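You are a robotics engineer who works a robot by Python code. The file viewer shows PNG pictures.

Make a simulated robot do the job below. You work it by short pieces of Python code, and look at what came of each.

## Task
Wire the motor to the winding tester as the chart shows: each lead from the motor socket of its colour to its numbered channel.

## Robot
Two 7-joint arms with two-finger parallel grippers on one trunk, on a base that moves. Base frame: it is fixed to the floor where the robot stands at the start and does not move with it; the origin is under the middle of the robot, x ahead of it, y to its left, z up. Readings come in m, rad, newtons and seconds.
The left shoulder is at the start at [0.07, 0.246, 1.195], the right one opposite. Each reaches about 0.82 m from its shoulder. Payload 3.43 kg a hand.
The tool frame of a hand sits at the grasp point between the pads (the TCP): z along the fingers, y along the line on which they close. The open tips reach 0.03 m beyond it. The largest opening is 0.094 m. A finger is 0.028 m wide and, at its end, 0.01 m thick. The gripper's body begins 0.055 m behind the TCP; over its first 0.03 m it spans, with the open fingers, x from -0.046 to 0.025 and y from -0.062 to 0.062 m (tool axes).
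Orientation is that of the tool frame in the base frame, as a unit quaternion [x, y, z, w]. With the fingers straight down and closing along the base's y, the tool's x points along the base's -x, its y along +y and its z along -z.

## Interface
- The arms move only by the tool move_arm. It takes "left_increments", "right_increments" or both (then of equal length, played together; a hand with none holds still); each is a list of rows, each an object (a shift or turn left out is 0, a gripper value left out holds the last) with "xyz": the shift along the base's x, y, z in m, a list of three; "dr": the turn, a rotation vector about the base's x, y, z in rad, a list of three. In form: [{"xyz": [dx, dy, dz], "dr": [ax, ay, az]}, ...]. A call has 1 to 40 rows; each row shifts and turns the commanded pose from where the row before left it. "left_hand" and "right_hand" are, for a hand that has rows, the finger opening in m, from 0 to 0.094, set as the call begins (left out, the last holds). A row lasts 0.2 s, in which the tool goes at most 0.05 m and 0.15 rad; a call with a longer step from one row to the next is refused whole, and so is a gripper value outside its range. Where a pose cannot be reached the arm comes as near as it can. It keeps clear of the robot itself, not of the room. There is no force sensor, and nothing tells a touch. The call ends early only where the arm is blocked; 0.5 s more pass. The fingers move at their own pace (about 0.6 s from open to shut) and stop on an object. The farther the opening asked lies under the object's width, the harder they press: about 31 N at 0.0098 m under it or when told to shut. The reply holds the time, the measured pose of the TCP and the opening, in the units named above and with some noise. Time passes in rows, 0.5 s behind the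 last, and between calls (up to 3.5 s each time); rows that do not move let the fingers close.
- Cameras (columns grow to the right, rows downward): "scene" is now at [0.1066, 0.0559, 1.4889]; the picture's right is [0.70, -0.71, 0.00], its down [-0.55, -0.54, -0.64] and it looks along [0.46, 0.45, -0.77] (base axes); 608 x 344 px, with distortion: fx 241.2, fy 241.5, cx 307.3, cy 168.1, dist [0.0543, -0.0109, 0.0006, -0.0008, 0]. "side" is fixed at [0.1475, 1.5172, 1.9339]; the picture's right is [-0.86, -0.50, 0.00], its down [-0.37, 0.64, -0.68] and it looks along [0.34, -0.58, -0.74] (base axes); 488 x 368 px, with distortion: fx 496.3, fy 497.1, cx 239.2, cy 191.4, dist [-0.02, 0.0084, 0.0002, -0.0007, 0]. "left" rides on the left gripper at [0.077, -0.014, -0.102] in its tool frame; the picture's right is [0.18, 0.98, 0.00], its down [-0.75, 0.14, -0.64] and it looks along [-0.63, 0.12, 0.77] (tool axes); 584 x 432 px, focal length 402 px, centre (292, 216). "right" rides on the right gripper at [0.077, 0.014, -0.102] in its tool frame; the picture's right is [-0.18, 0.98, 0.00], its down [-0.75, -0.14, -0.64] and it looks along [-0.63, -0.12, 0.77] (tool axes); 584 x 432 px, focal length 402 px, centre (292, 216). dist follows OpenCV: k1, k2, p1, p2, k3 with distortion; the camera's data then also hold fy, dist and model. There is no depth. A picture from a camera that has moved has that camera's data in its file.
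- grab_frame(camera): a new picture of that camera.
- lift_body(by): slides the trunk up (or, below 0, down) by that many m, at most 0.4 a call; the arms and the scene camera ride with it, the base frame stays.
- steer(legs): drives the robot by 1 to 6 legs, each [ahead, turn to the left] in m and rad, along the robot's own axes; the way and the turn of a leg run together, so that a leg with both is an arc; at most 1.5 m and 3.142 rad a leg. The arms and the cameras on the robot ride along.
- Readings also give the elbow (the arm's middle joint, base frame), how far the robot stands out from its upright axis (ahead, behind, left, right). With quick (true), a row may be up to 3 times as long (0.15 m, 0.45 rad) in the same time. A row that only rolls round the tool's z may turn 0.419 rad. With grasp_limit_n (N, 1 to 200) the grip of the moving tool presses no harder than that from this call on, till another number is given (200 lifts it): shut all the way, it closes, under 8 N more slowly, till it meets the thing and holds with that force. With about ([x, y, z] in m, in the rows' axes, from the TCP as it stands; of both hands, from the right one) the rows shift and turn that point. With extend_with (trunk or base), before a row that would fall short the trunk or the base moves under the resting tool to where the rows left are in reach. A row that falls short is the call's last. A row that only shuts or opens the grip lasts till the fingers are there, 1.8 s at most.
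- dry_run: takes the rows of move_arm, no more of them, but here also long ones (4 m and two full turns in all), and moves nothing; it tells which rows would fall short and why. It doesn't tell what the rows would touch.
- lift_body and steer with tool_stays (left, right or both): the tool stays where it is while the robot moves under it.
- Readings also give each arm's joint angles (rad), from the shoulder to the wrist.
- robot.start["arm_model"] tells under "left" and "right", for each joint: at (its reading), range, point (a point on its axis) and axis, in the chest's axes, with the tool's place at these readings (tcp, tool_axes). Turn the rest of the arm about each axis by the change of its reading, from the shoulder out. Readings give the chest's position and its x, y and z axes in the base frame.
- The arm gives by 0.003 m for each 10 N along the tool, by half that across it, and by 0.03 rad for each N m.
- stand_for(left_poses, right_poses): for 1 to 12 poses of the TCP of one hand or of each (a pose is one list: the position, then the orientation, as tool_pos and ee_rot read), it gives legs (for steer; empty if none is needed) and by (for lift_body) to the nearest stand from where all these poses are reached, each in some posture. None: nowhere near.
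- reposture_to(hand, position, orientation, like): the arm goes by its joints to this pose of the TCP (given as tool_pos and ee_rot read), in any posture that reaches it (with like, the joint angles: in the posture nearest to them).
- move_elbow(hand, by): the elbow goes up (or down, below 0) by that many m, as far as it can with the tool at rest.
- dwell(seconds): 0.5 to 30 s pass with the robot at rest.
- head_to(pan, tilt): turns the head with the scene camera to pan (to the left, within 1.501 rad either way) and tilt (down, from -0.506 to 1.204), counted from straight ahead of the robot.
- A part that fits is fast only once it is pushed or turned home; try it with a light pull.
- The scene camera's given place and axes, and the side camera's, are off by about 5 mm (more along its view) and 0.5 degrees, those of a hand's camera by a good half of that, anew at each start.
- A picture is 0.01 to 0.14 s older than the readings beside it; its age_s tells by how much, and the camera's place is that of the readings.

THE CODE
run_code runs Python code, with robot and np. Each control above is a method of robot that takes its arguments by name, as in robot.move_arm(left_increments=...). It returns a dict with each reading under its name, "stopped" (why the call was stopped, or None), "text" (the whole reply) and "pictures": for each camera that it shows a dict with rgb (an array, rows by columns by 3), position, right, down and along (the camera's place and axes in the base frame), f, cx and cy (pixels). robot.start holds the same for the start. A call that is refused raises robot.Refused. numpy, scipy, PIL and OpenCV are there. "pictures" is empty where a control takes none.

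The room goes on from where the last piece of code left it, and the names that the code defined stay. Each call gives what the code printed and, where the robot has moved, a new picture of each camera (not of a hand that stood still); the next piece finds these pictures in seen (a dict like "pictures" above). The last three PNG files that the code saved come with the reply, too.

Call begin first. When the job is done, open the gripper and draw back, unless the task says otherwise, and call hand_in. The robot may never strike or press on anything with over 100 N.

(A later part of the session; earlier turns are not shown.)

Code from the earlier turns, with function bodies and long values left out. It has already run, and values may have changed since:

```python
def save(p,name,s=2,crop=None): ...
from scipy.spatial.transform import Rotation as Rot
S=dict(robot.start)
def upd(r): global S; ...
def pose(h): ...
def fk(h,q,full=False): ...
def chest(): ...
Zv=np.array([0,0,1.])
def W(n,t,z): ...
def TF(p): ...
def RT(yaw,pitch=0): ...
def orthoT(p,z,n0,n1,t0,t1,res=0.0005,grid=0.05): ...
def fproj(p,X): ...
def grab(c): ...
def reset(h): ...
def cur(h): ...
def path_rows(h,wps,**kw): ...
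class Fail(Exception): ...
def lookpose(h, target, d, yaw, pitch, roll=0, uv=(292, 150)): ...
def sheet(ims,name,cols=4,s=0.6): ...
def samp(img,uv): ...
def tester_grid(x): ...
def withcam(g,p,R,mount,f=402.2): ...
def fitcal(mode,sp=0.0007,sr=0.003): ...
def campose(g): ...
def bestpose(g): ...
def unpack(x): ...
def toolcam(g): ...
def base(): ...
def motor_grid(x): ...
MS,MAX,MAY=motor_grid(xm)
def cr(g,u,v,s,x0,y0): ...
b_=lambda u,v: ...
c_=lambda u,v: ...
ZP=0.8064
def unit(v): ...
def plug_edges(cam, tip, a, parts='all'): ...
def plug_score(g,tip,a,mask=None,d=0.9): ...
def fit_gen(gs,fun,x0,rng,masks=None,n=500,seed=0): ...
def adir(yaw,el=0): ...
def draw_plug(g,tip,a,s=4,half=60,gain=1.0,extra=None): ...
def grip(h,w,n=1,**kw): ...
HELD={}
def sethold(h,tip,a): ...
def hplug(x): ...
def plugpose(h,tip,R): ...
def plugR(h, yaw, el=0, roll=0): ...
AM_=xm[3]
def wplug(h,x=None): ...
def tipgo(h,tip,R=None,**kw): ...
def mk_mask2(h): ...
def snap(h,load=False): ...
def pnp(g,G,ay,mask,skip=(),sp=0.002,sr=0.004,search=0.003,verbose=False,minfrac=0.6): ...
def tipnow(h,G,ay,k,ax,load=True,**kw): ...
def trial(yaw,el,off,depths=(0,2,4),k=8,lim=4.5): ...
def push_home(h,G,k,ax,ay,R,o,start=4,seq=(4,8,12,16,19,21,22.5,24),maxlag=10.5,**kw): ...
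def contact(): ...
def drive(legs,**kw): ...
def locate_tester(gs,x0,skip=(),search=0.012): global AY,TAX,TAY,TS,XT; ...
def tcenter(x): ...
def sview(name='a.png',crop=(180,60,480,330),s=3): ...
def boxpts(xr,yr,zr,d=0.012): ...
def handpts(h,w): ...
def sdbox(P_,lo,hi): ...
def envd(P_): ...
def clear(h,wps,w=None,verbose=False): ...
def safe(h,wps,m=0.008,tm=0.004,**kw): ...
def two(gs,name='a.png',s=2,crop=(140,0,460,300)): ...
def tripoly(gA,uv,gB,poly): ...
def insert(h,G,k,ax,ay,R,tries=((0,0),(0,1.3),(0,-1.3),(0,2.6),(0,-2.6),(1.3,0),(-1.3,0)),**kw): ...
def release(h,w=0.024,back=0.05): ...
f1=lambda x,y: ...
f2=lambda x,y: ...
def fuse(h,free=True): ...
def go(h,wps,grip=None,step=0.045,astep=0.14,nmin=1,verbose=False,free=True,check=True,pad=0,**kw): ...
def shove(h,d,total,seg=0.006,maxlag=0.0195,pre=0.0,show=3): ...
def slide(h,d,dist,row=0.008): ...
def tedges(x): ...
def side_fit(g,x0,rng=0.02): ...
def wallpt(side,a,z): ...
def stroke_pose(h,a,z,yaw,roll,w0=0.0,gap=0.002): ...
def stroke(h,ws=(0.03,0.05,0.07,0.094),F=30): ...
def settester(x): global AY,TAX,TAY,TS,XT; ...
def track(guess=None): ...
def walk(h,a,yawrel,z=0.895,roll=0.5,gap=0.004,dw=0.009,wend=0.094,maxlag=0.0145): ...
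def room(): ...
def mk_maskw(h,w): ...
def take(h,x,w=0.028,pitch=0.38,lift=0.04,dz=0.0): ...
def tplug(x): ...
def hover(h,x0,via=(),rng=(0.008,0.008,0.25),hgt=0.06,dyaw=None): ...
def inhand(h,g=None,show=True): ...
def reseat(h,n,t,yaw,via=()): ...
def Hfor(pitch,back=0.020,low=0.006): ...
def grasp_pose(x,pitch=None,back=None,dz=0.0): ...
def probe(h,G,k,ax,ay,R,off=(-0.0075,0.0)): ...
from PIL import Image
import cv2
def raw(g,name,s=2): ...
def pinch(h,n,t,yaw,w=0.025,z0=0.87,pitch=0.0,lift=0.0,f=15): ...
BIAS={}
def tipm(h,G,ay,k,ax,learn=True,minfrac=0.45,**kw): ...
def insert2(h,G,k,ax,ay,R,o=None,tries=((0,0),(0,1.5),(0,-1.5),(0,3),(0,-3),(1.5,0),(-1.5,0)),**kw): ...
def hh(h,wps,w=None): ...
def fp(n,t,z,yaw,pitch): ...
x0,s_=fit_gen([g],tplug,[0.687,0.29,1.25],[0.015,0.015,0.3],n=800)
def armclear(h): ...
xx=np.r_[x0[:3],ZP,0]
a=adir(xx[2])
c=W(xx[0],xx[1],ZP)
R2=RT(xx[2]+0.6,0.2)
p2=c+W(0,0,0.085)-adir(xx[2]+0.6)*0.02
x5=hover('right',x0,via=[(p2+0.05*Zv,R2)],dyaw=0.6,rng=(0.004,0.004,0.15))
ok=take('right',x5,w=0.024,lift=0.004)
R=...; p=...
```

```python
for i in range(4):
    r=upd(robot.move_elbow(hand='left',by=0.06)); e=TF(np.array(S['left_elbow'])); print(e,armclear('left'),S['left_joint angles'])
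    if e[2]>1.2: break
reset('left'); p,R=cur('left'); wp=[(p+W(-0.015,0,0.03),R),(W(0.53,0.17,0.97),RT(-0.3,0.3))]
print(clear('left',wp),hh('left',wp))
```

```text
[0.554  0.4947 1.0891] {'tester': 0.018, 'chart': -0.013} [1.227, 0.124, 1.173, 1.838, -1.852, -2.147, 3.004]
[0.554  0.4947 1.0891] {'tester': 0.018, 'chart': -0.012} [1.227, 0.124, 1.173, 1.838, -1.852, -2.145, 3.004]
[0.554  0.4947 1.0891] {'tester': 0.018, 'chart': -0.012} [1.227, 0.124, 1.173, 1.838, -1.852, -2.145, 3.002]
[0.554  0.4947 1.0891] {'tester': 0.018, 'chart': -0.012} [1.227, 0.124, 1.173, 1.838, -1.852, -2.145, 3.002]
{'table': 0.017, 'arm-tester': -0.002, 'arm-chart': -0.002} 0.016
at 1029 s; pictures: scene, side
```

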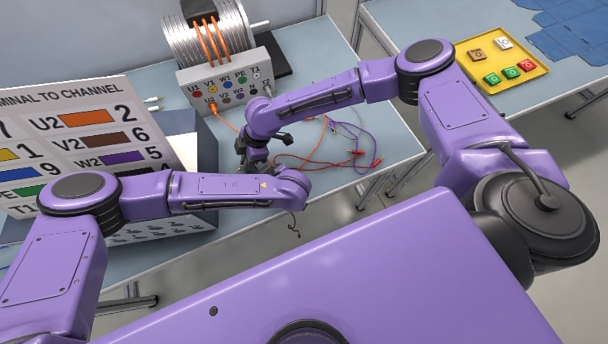

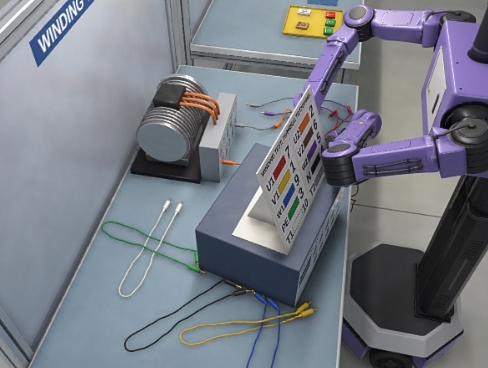

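```python
go('left',[(p+W(-0.004,-0.006,0.02),R)],step=0.01,free=False); print(TF(np.array(S['left_elbow'])))
drive([[-0.07,0]],tool_stays='right'); print(TF(np.array(S['left_elbow'])),armclear('left'),TF(pose('right')[0]),TF(pose('left')[0]),S['right_grip_width'])
```

```text
[0.5442 0.5012 1.0696]
base (array([0.1394, 0.2468]), np.float64(-0.016001719394459046), np.float64(1.1978))
[0.472  0.5044 1.0732] {'tester': 0.045} [0.6682 0.2577 0.8397] [0.5292 0.2249 0.8536] 0.0112
at 1035 s; pictures: scene, left, side
```

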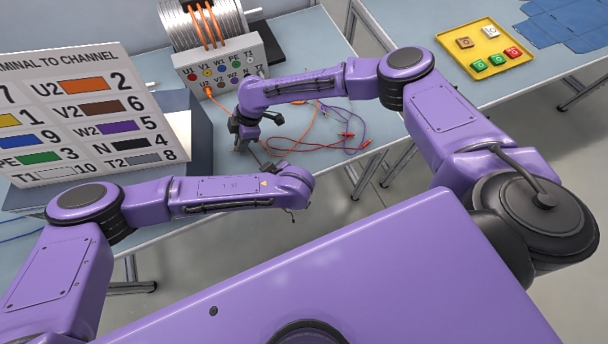

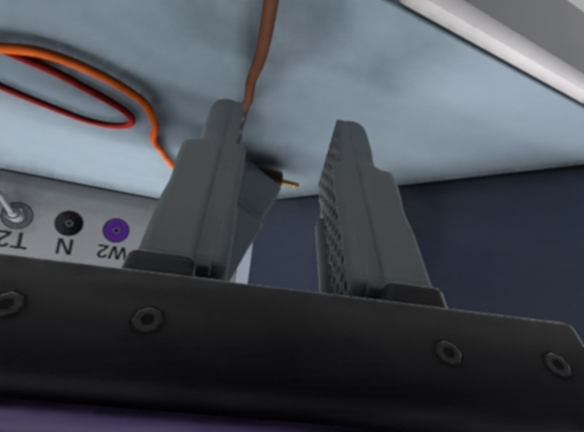

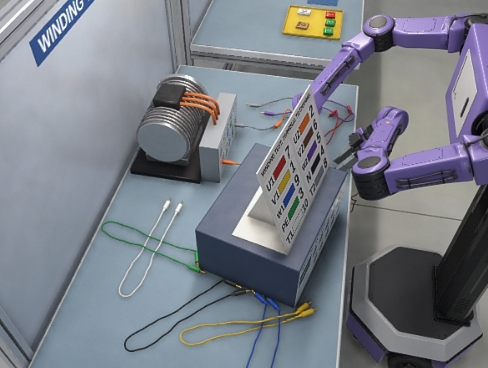

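```python
def fmask(g,p,R,w):
    m=np.zeros(g['rgb'].shape[:2],np.uint8)
    for sg in(-1,1):
        for (t_,z0,z1) in((0.017,-0.055,0.0),(0.0105,0,0.0305)):
            pts=np.array([[x,sg*y,z] for x in(-.0148,.0148) for y in(w/2,w/2+t_) for z in(z0,z1)])
            if sg*(R.apply([0,1,0])@(g['position']-p))>0:
                cv2.fillConvexPoly(m,cv2.convexHull(np.round(fproj(g,p+R.apply(pts))).astype(np.int32)),1)
    return m
def sidefit(h,apply=True):
    o='left' if h=='right' else 'right'; g=snap(o); gh=snap(h); p,R=gh['p'],gh['R']
    m=np.maximum(fmask(g,p,R,0.0116),mk_maskw(o,S[o+'_grip_width'])); x0=HELD[h][:3].copy()
    def fun(y):
        t0,a0=hplug(np.r_[x0,0,0]); n0=np.cross([0,1,0],a0); an=x0[2]+y[2]; a=np.array([-np.cos(an),0,np.sin(an)])
        return p+R.apply(t0+a0*y[0]+n0*y[1]),R.apply(a)
    y,s_=fit_gen([g],fun,[0,0,0],[0.003,0.003,0.12],[m],n=400)
    tip,a=fun(y); t_=R.inv().apply(tip-p); print('sidefit along %.2f up %.2f mm tilt %.3f score %.2f'%(y[0]*1000,y[1]*1000,y[2],s_))
    fpts=np.array([[x,sg*yy,0.03] for sg in(-1,1) for x in(-.014,.014) for yy in(0.0158,)])
    Image.fromarray(draw_plug(g,tip,a,s=6,half=65,gain=1.5,extra=p+R.apply(fpts))).save('a.png')
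    x=np.array([t_[0],t_[2],x0[2]+y[2],0,0])
    if apply: HELD[h]=x
    return x
go('left',[(cur('left')[0]+W(0,0,0.035),None)],grip=0.094,pad=2)
go('right',[(cur('right')[0]+W(0.01,0,0.03),None)],pad=2,step=0.02)
print(sidefit('right',False))
```

```text
sidefit along 1.14 up -0.30 mm tilt -0.051 score 4.95
[-0.03    0.0453  0.4194  0.      0.    ]
at 1037 s; pictures: scene, right, left, side, a.png
```

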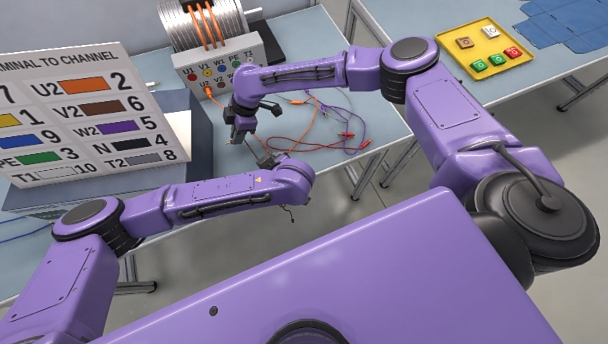

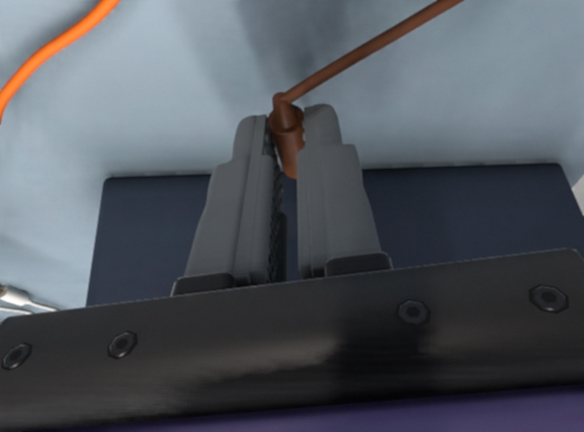

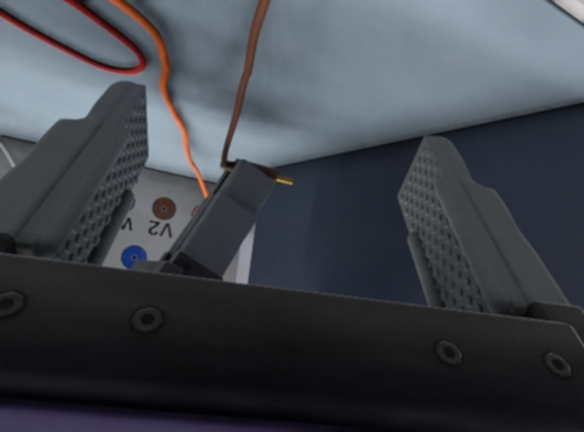

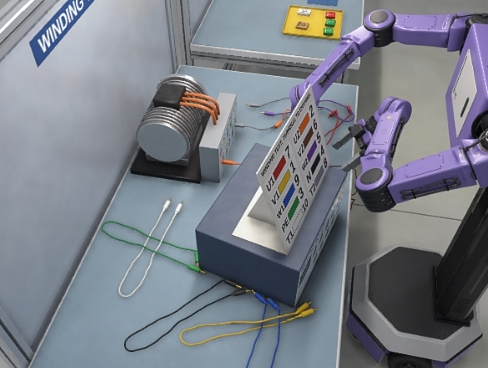

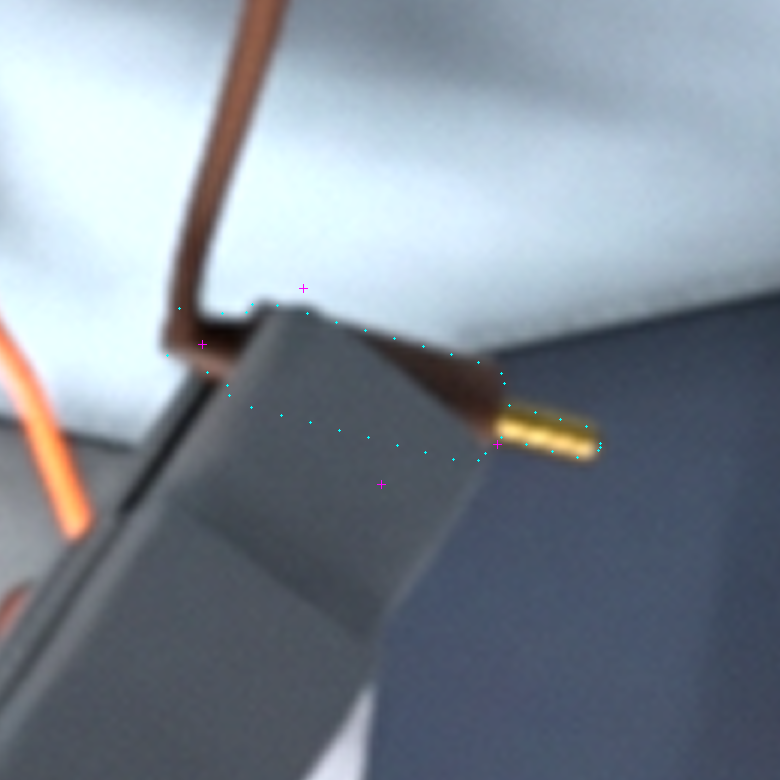

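```python
HELD['right']=np.array([-0.0298,0.0453,0.43,0,0])
from scipy.spatial.transform import Slerp
def creep(h,wps,seg=0.07,aseg=0.35,m=0.01,verbose=False,**kw):
    for w in wps:
        p0,R0=cur(h); p1=p0 if w[0] is None else w[0]; R1=R0 if w[1] is None else w[1]
        dr=(R1*R0.inv()).as_rotvec(); n=int(max(1,np.ceil(np.linalg.norm(p1-p0)/seg),np.ceil(np.linalg.norm(dr)/aseg)))
        for i in range(1,n+1):
            wp=[(p0+(p1-p0)*i/n,Rot.from_rotvec(dr*i/n)*R0)]
            safe(h,wp,m=m,**kw); ac=armclear(h)
            if verbose: print(np.round(TF(wp[0][0]),2),'elbow',np.round(TF(np.array(S[h+'_elbow'])),2),ac,np.round(S[h+'_joint angles'],2))
            if ac and min(ac.values())<m: raise Fail('arm near %s'%ac)
creep('left',[(W(0.45,0.25,0.92),RT(-0.2,0.2)),(W(0.42,0.33,0.85),RT(-0.3,0.0)),(W(0.41,0.5,0.76),RT(0,0.0)),(W(0.36,0.72,0.72),RT(0.3,0.0))],grip=0.04,verbose=True)
```

```text
[0.5  0.23 0.9 ] elbow [0.46 0.54 1.05] {} [ 1.02  0.29  1.52  2.09 -1.74 -2.4   2.76]
[0.48 0.24 0.91] elbow [0.45 0.57 1.05] {} [ 1.02  0.38  1.6   2.2  -1.64 -2.28  2.52]
[0.45 0.25 0.92] elbow [0.45 0.59 1.05] {} [ 0.99  0.44  1.68  2.26 -1.49 -2.22  2.3 ]
[0.43 0.29 0.89] elbow [0.42 0.63 1.04] {} [ 0.89  0.6   1.68  2.31 -1.56 -2.12  2.11]
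[0.42 0.33 0.85] elbow [0.39 0.66 1.04] {} [ 0.8   0.74  1.69  2.32 -1.61 -2.    1.9 ]
[0.42 0.39 0.82] elbow [0.34 0.71 1.05] {'tester': 0.057} [ 0.7   0.96  1.7   2.36 -1.77 -1.81  1.77]
[0.41 0.44 0.79] elbow [0.3  0.74 1.08] {} [ 0.62  1.15  1.7   2.34 -1.91 -1.57  1.64]
[0.41 0.5  0.76] elbow [0.28 0.76 1.11] {} [ 0.52  1.3   1.72  2.28 -2.01 -1.36  1.55]
[0.4  0.55 0.75] elbow [0.25 0.78 1.14] {} [ 0.5   1.46  1.68  2.26 -2.06 -1.14  1.45]
[0.38 0.61 0.74] elbow [0.23 0.79 1.18] {} [ 0.5   1.58  1.63  2.2  -2.07 -0.95  1.35]
[0.37 0.66 0.73] elbow [0.22 0.78 1.19] {} [ 0.5   1.66  1.58  2.1  -2.02 -0.77  1.22]
[0.36 0.72 0.72] elbow [0.22 0.79 1.21] {} [ 0.5   1.7   1.54  1.97 -1.91 -0.62  1.03]
at 1050 s; pictures: scene, left, side
```

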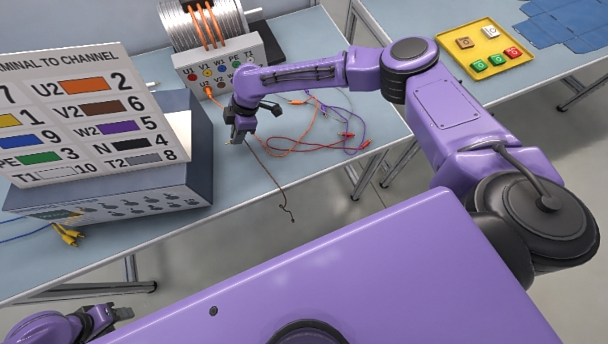

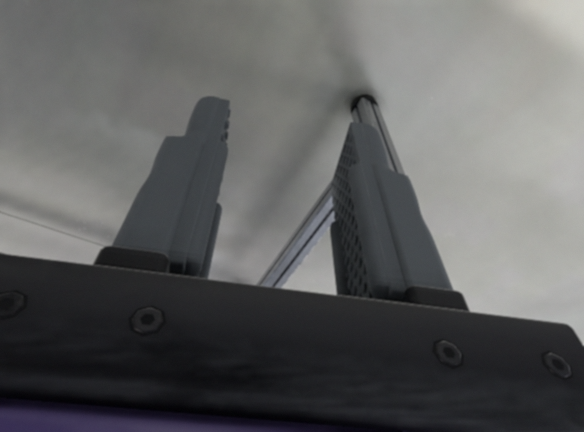

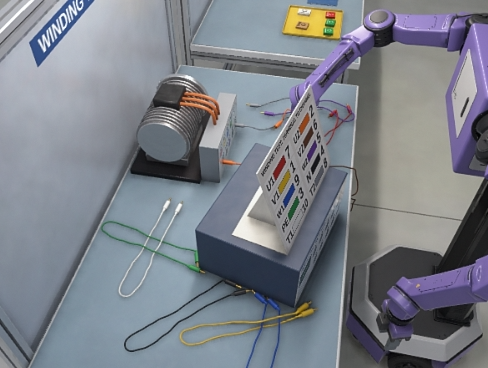

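```python
creep('left',[(W(0.22,0.72,0.72),RT(0.3,0.0))],seg=0.15)
drive([[0.085,0]],tool_stays='right')
def approach(h,G,k,ax,ay,yaw,roll,via=(),back=0.03,side=-0.0,m=0.006):
    R=plugR(h,yaw,0,roll); wp=list(via)+[plugpose(h,G[k]-ax*back+ay*side,R)]
    print('clear',clear(h,wp+[plugpose(h,G[k]+ax*0.0155,R)]))
    safe(h,wp,pad=2,step=0.03,m=m); BIAS.pop(h,None)
    d,q,n=tipm(h,G,ay,k,ax,verbose=True); o=-(ax*(d[0]+back)+ay*(d[1]-side)+Zv*d[2]); print('approach',np.round(d*1000,2),n)
    return R,o
R,o=approach('right',MS,'brown',MAX,MAY,AM_,0.45,via=[plugpose('right',W(0.76,0.26,0.885),plugR('right',0.8,0,0.1)),plugpose('right',W(0.83,0.245,0.875),plugR('right',0.1,0,0.35))])
```

```text
base (array([0.2243, 0.2463]), np.float64(-0.015590305923308512), np.float64(1.1994))
clear {'mbox': 0.006, 'motor': 0.029, 'table': 0.034}
pnp ['red'] [ 0.48 -0.78  0.53] [ 0.0003 -0.0001 -0.0004] rms 0.0
approach [-31.39  -0.54   1.6 ] 1
at 1058 s; pictures: scene, right, left, side
```

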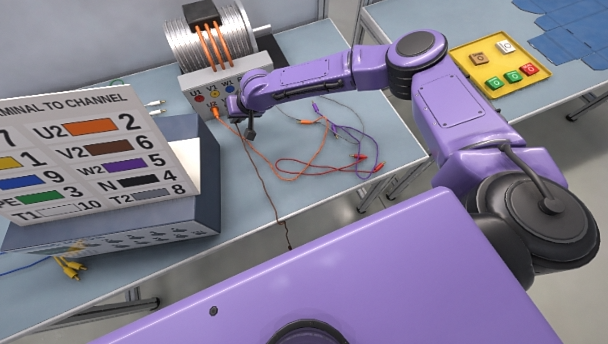

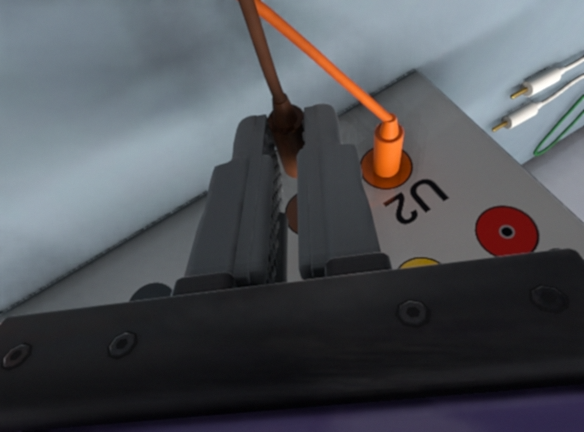

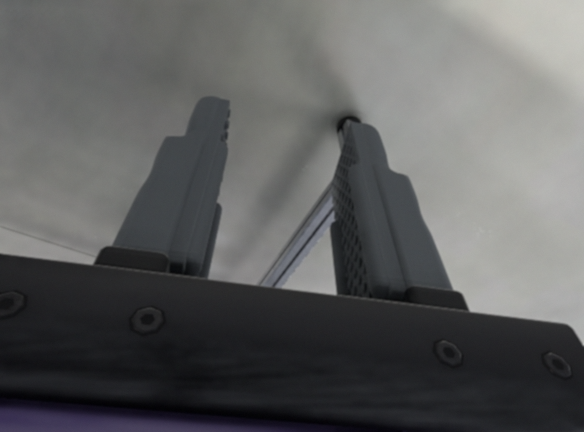

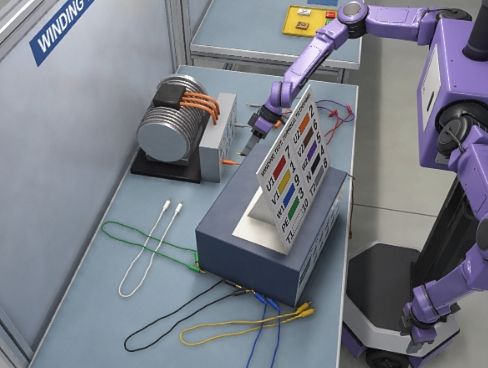

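```python
ok=insert2('right',MS,'brown',MAX,MAY,R,o=o)
if ok:
    release('right'); safe('right',[(W(0.76,0.17,0.97),RT(0.1,0.1))],grip=0.094,pad=1)
    gs=grab('scene'); Image.fromarray(orthoT(gs,0.803,0.42,1.0,-0.30,0.45,res=0.0007)).save('a.png')
```

```text
aligned? [-3.45  0.83 -0.65] 3
 try 0 0 [ 5.07 -0.46  0.46] 3
  cmd 9 real [ 9.09 -0.42  0.42] 3 rot [ 0.     0.003 -0.002] 0.0112
  cmd 13 real [10.32 -0.52  0.44] 4 rot [0.001 0.005 0.003] 0.0112
  cmd 17 real [12.59 -0.19  0.43] 3 rot [-0.006  0.013 -0.001] 0.0112
  cmd 20 real [16.14 -0.18  0.36] 3 rot [-0.007  0.011 -0.004] 0.0112
  cmd 22.5 real [16.12 -0.12  0.22] 4 rot [-0.006  0.015  0.003] 0.0112
 relaxed 16.16, light pull: depth [16.15 -0.18  0.27]
 seated brown 16.12
at 1075 s; pictures: scene, right, side, a.png
```

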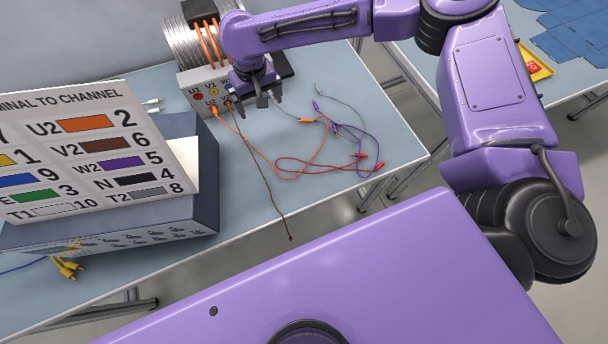

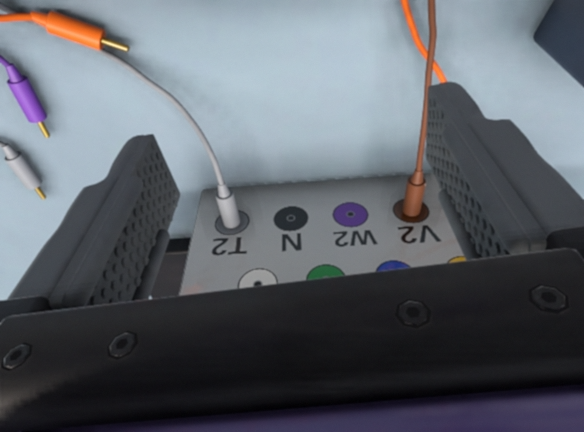

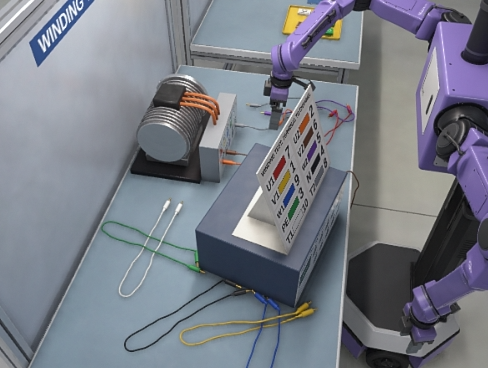

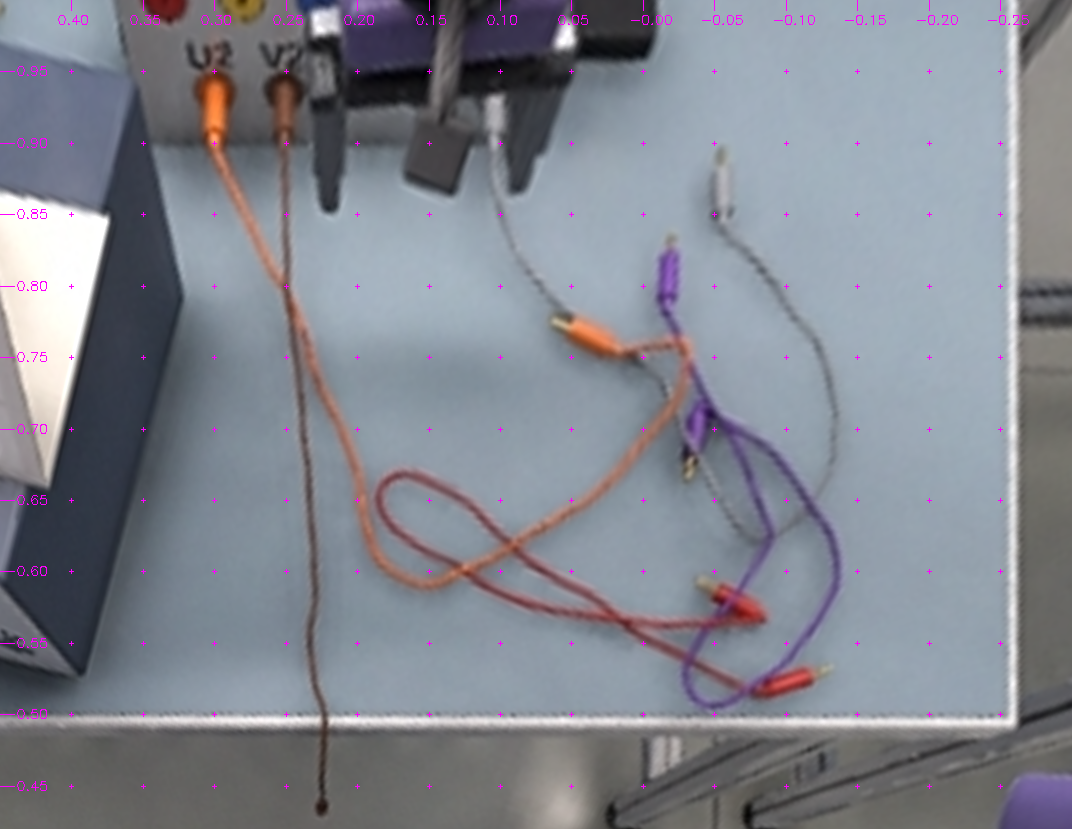

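```python
x5=hover('right',[0.810,-0.016,-0.03],via=[(W(0.77,0.02,0.95),RT(0.3,0.2))],dyaw=0.7)
```

```text
flat [ 0.8048 -0.0152 -0.0587] 6.50 free [ 0.8054 -0.0153 -0.055   0.8065 -0.0427] 6.64
at 1079 s; pictures: scene, right, side, a.png
```

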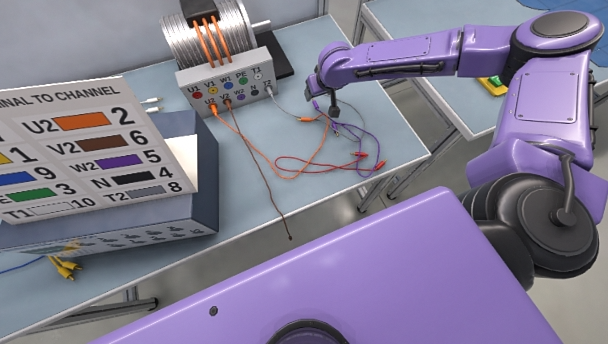

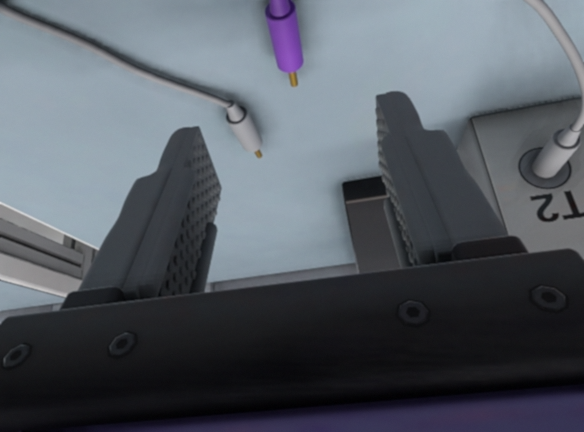

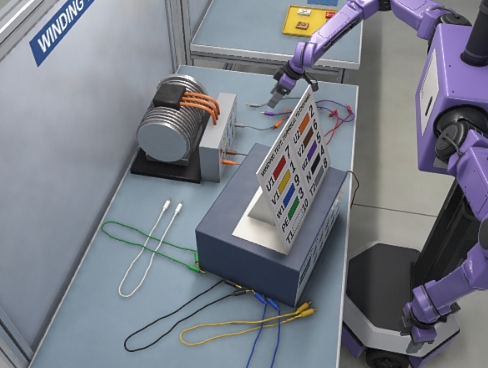

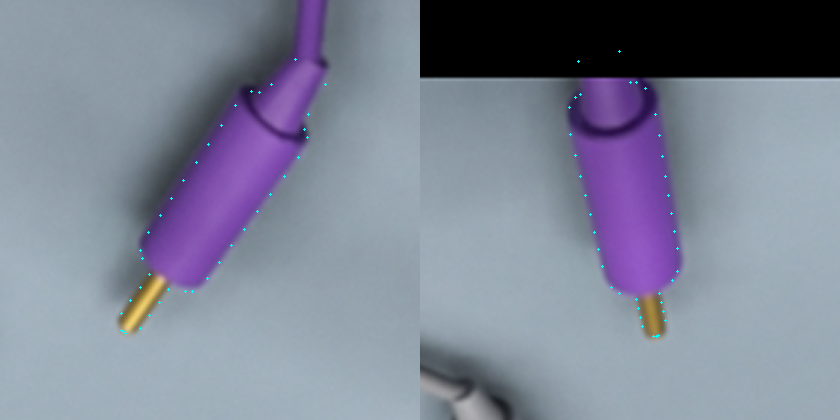

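```python
H0=np.array([-0.0292,0.0436,0.44,0,0])
x=np.r_[0.5*(x5[:3]+[0.8048,-0.0152,-0.0587]),ZP,0]
ok=take('right',x,w=0.026,lift=0.05); print(ok)
if ok:
    R,o=approach('right',MS,'purple',MAX,MAY,AM_,0.25,via=[plugpose('right',W(0.85,0.0,0.93),plugR('right',0.0,0,0.0)),plugpose('right',W(0.855,0.17,0.92),plugR('right',0.0,0,0.25))])
```

```text
width 0.0114 [-0.0292  0.0436  0.44    0.      0.    ]
True
clear {'mbox': 0.005, 'motor': 0.028, 'table': 0.035}
pnp ['grey', 'brown', 'orange'] [ 0.43 -0.38 -1.33] [0.0009 0.0003 0.0008] rms 0.07
approach [-31.3   -0.38   1.98] 3
at 1086 s; pictures: scene, right, side, a.png
```

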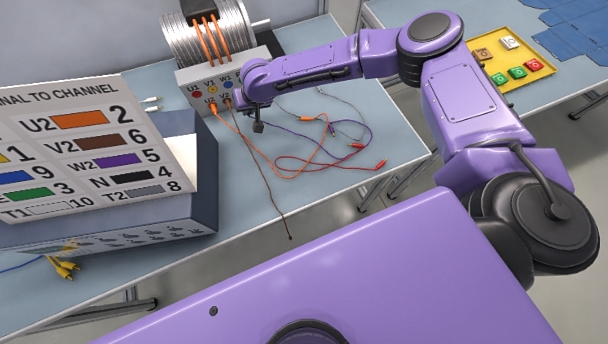

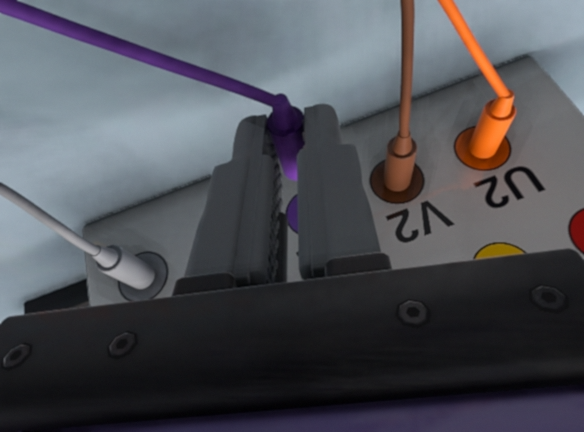

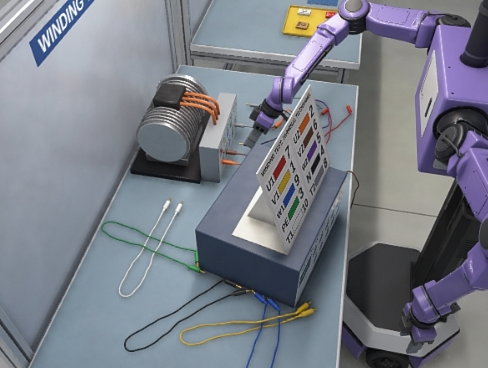

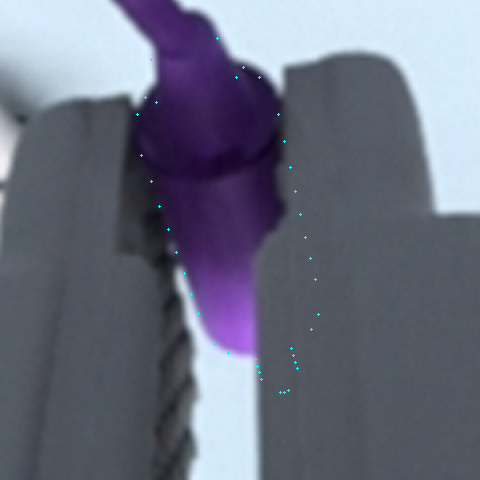

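```python
ok=insert2('right',MS,'purple',MAX,MAY,R,o=o*0.5)
if ok:
    release('right'); safe('right',[(W(0.78,0.12,0.97),RT(0.1,0.1))],grip=0.094)
    pl,Rl=lookpose('right',W(0.66,-0.03,0.8),0.36,0.0,-0.28,uv=(292,130)); safe('right',[(pl,Rl)],pad=2)
    g=snap('right'); Image.fromarray(orthoT(g,0.804,0.48,0.92,-0.22,0.24,res=0.0005)).save('a.png')
```

```text
aligned? [-5.69 -0.84 -1.42] 3
 try 0 0 [ 5.06 -0.09  0.28] 4
  cmd 9 real [ 8.83 -0.1   0.3 ] 4 rot [ 0.001  0.005 -0.001] 0.0114
  cmd 13 real [10.61 -0.09  0.31] 4 rot [ 0.     0.009 -0.   ] 0.0114
  cmd 17 real [12.02 -0.08  0.33] 3 rot [ 0.     0.013 -0.   ] 0.0114
  cmd 20 real [16.12 -0.1   0.26] 4 rot [ 0.     0.01  -0.001] 0.0114
  cmd 22.5 real [16.12 -0.1   0.23] 4 rot [-0.001  0.013  0.002] 0.0114
 relaxed 16.14, light pull: depth [16.11 -0.1   0.31]
 seated purple 16.12
at 1099 s; pictures: scene, right, side, a.png
```

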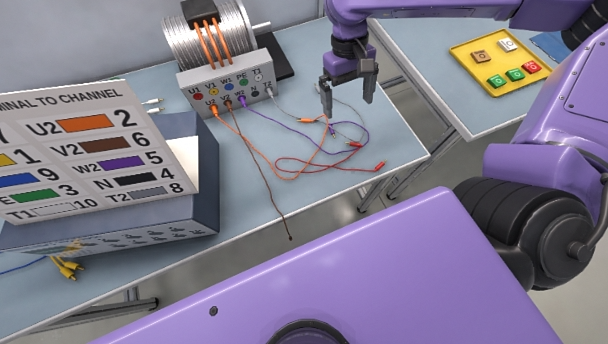

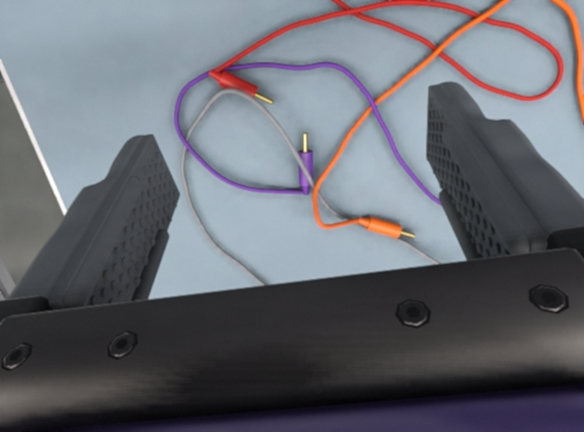

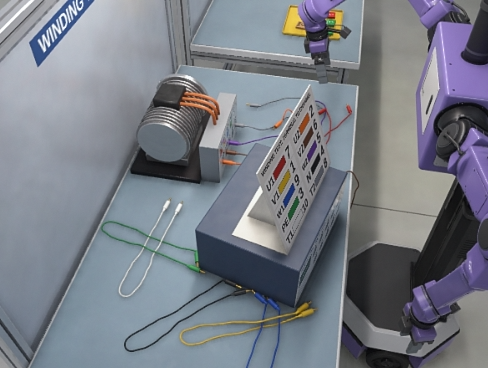

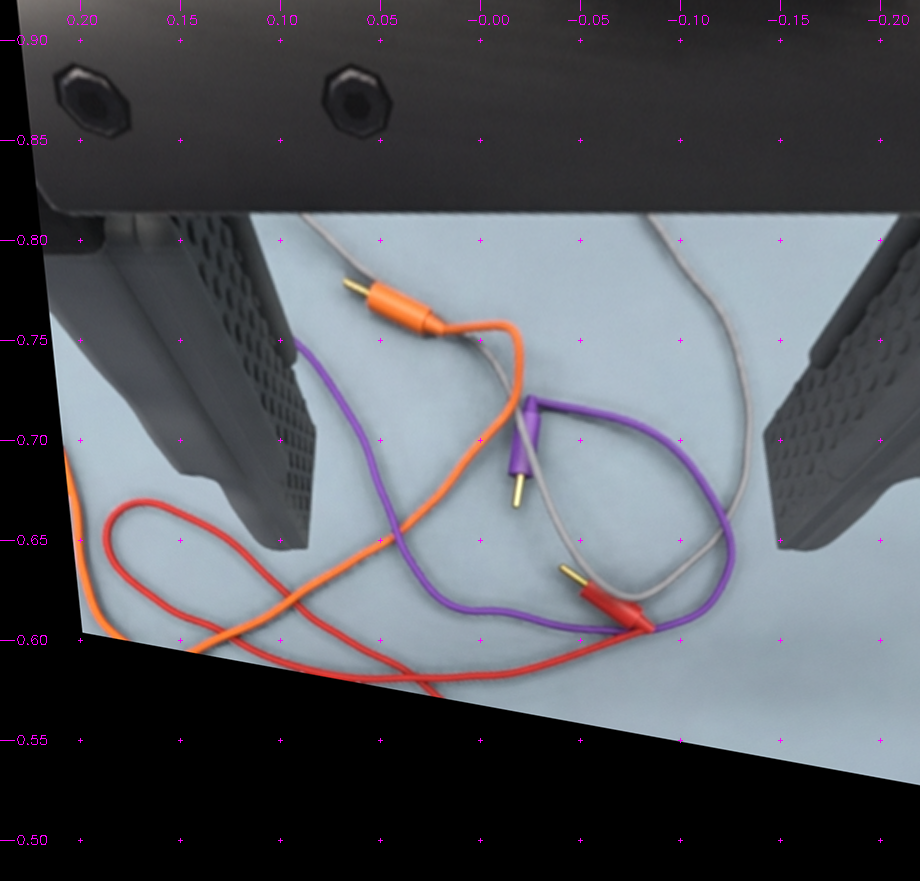

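```python
def hover(h,x0,via=(),rng=(0.008,0.008,0.25),hgt=0.055,dyaw=None,show=True):
    x0=np.r_[x0[:3],ZP,0]; p,R=grasp_pose(x0); a=adir(x0[2]); gs=[]
    if dyaw is None: dyaw=-0.7*np.sign(x0[2]-(0.5 if h=='right' else -0.5))
    c=W(x0[0],x0[1],ZP); R2=RT(x0[2]+dyaw,0.2); p2=c+W(0,0,0.09)-adir(x0[2]+dyaw)*0.025
    safe(h,list(via)+[(p2,R2)],grip=0.06,pad=2); gs.append(snap(h))
    ms=[mk_maskw(h,0.06)]*2
    x,s_=fit_gen(gs,tplug,x0[:3],rng,ms[:1],n=600); x0=np.r_[x,ZP,0]; p,R=grasp_pose(x0); a=adir(x0[2])
    safe(h,[(p+hgt*Zv-0.025*a,R)],pad=2); gs.append(snap(h))
    x,s_=fit_gen(gs,tplug,x0[:3],(0.004,0.004,0.12),ms,n=300)
    x5,s5=fit_gen(gs,tplug,np.r_[x,ZP+0.001,0],[0.003,0.003,0.1,0.004,0.25],ms,n=400)
    print('flat',x,'%.2f'%s_,'free',x5,'%.2f'%s5)
    if x5[3]-0.015*abs(x5[4])<ZP+0.0003 and s5<s_+0.25: x5=np.r_[0.5*(x+x5[:3]),ZP,0]; print(' -> flat')
    if show: sheet([draw_plug(g,*tplug(x5),s=3,half=70) for g in gs],'a.png',2,1)
    return x5
gs=grab('scene'); Image.fromarray(orthoT(gs,0.805,0.45,0.72,-0.22,0.24,res=0.0005)).save('b.png')
for yw in(-1.3,):
    p,R=grasp_pose([0.522,-0.10,yw]); rows,_,_=path_rows('right',[(p+0.08*Zv,R),(p,R)],step=10,astep=10); print(robot.dry_run(right_increments=rows)['text'])
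```

```text
right hand would fall short: row 1, 2 (row 1: joint 4 at its end (1 is at the shoulder); short by 0.043 m and 0.349 rad; another posture of the arm reaches the last pose; with extend_with the robot looks for a place from which the rows are in reach)
at 1099 s; pictures: scene, side, b.png
```

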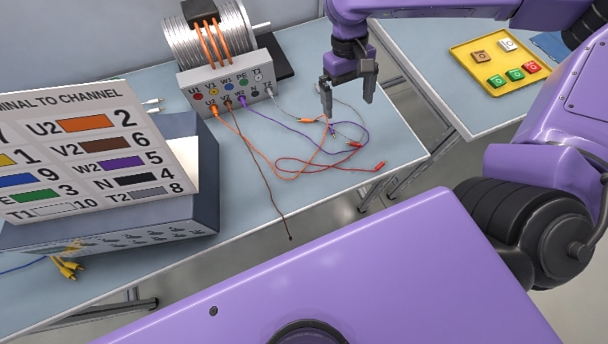

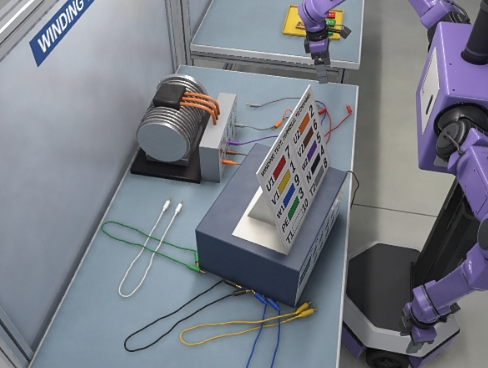

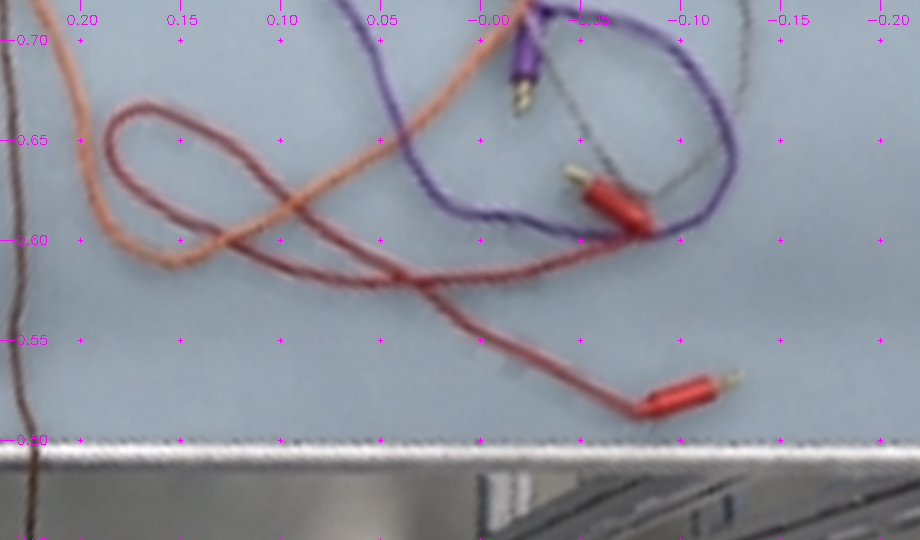

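```python
drive([[-0.10,0]])
x5=hover('right',[0.522,-0.10,-1.27],via=[(W(0.56,-0.08,0.96),RT(-0.5,0.1))],dyaw=0.6)
```

```text
base (array([0.1249, 0.247 ]), np.float64(-0.016001719394459046), np.float64(1.1929))
flat [ 0.5225 -0.0981 -1.2575] 8.00 free [ 0.5224 -0.098  -1.2548  0.8066 -0.0049] 8.01
 -> flat
at 1106 s; pictures: scene, right, left, side, a.png
```

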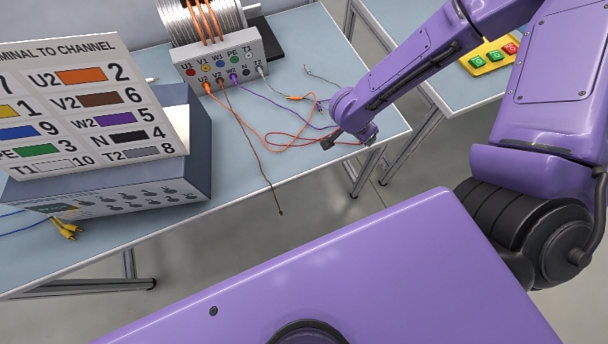

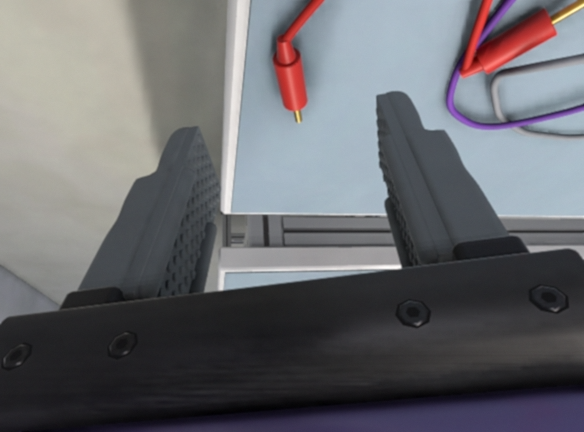

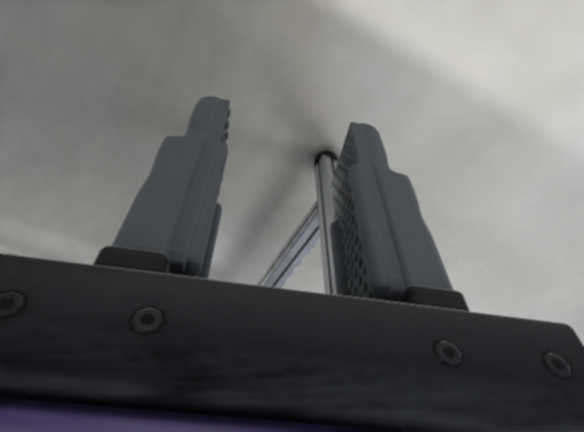

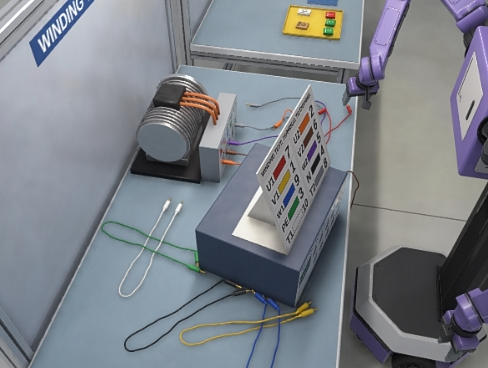

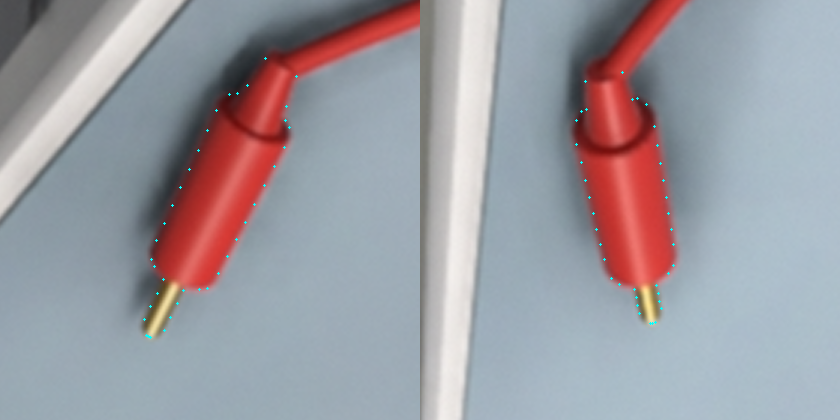

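```python
ok=take('right',x5,w=0.026,lift=0.03); print(ok)
if ok:
    safe('right',[plugpose('right',W(0.515,-0.26,0.845),plugR('right',-1.5)),plugpose('right',W(0.51,-0.37,0.86),plugR('right',-1.5))],step=0.02,pad=2)
    gs=grab('scene'); Image.fromarray(orthoT(gs,0.805,0.45,0.92,-0.35,0.30,res=0.0006)).save('a.png')
```

```text
width 0.0111 [-0.0292  0.0436  0.44    0.      0.    ]
True
at 1114 s; pictures: scene, right, side, a.png
```

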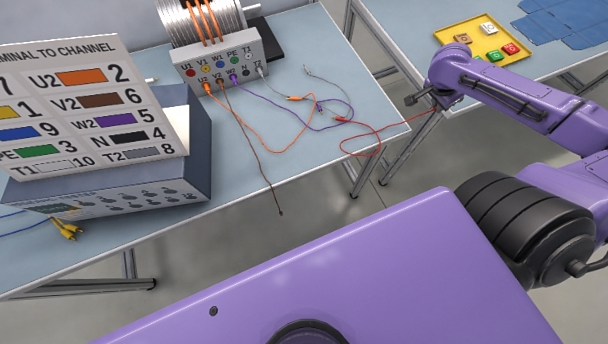

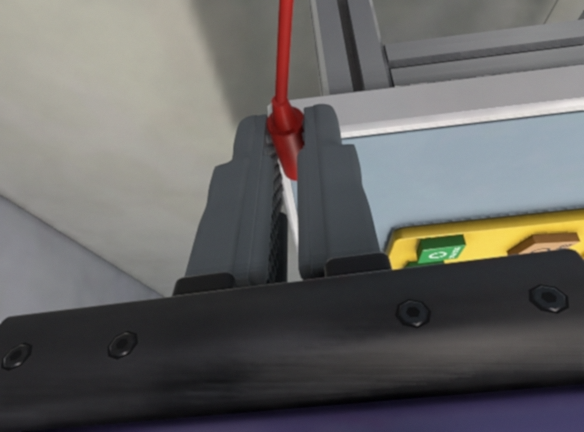

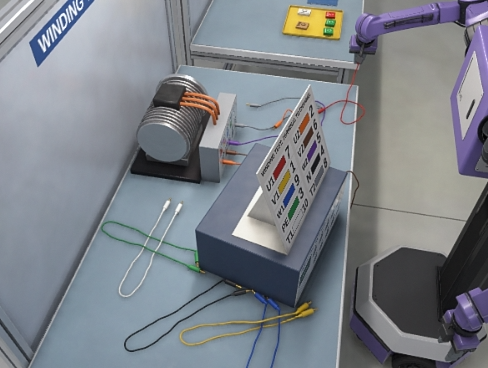

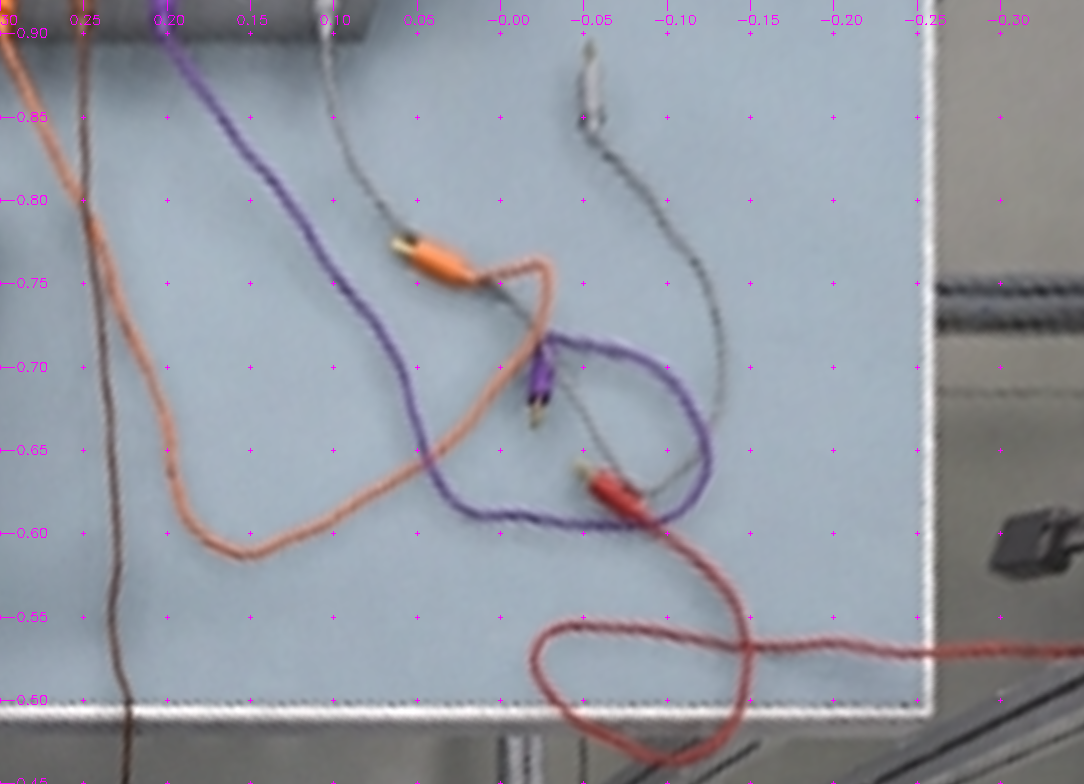

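```python
wp=[plugpose('right',W(0.58,-0.36,1.02),plugR('right',-1.2)),plugpose('right',W(0.62,-0.30,1.2),plugR('right',-0.7)),plugpose('right',W(0.63,-0.25,1.33),plugR('right',-0.5,0.3))]
safe('right',wp,step=0.03,pad=3)
gs=grab('scene'); save(gs,'a.png',3,crop=(200,0,560,240))
```

```text
at 1118 s; pictures: scene, right, side, a.png
```

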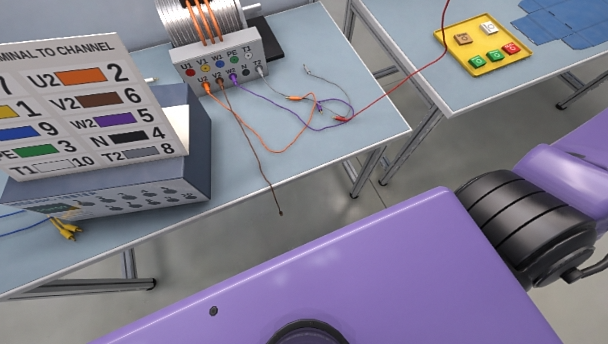

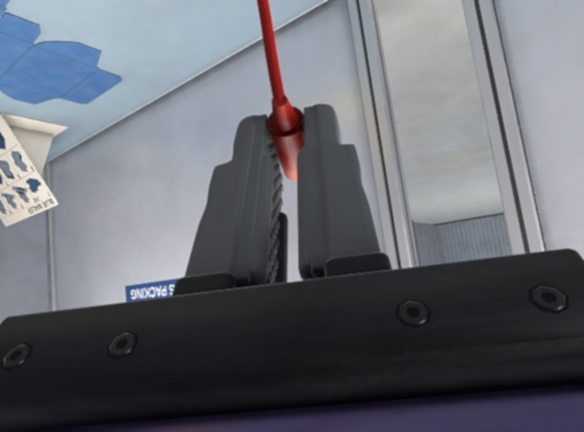

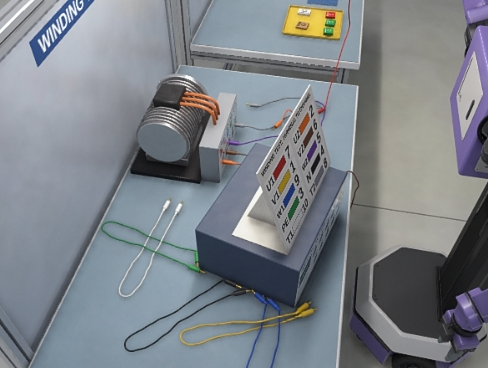

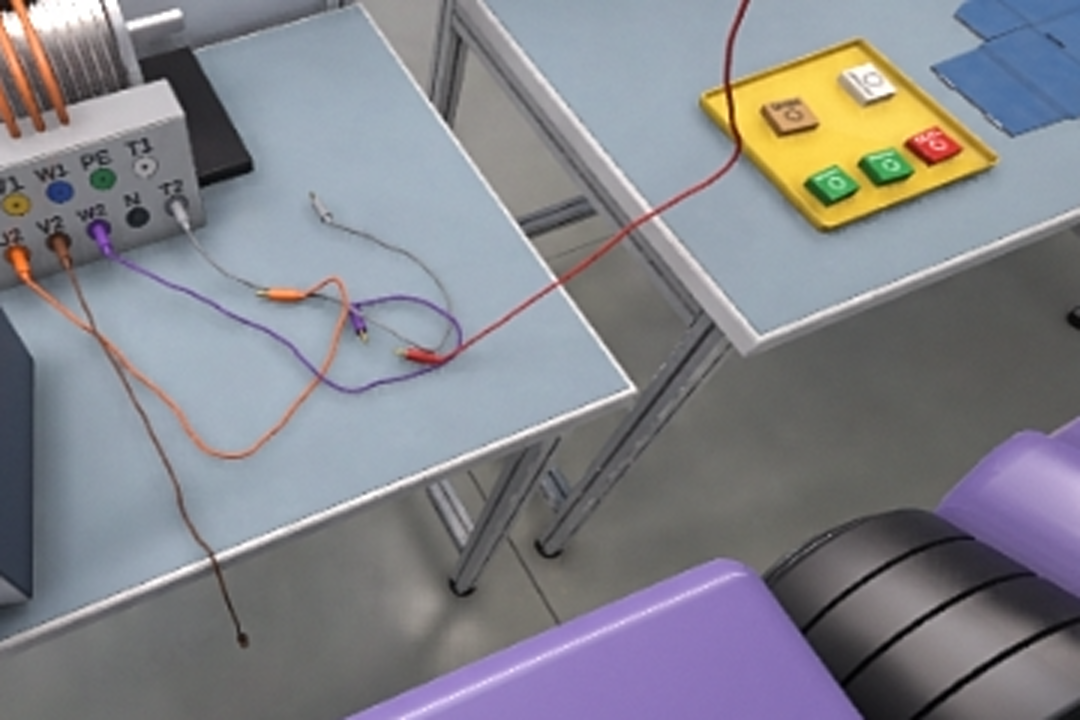

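```python
def rear(h,n,t,z,yaw,el=0,roll=0):
    R=plugR(h,yaw,el,roll); return plugpose(h,W(n,t,z)+0.056*adir(yaw,el),R)
safe('right',[rear('right',0.60,-0.14,1.42,-0.3,0.5),rear('right',0.59,-0.13,1.50,-0.3,0.6)],step=0.02,pad=4)
safe('right',[rear('right',0.555,-0.19,1.50,-0.3,0.6)],step=0.01,pad=10)
gs=grab('scene'); gd=grab('side'); save(gs,'a.png',3,crop=(200,0,560,240)); save(gd,'b.png',4,crop=(220,0,420,180))
```

```text
at 1125 s; pictures: scene, right, side, a.png, b.png
```

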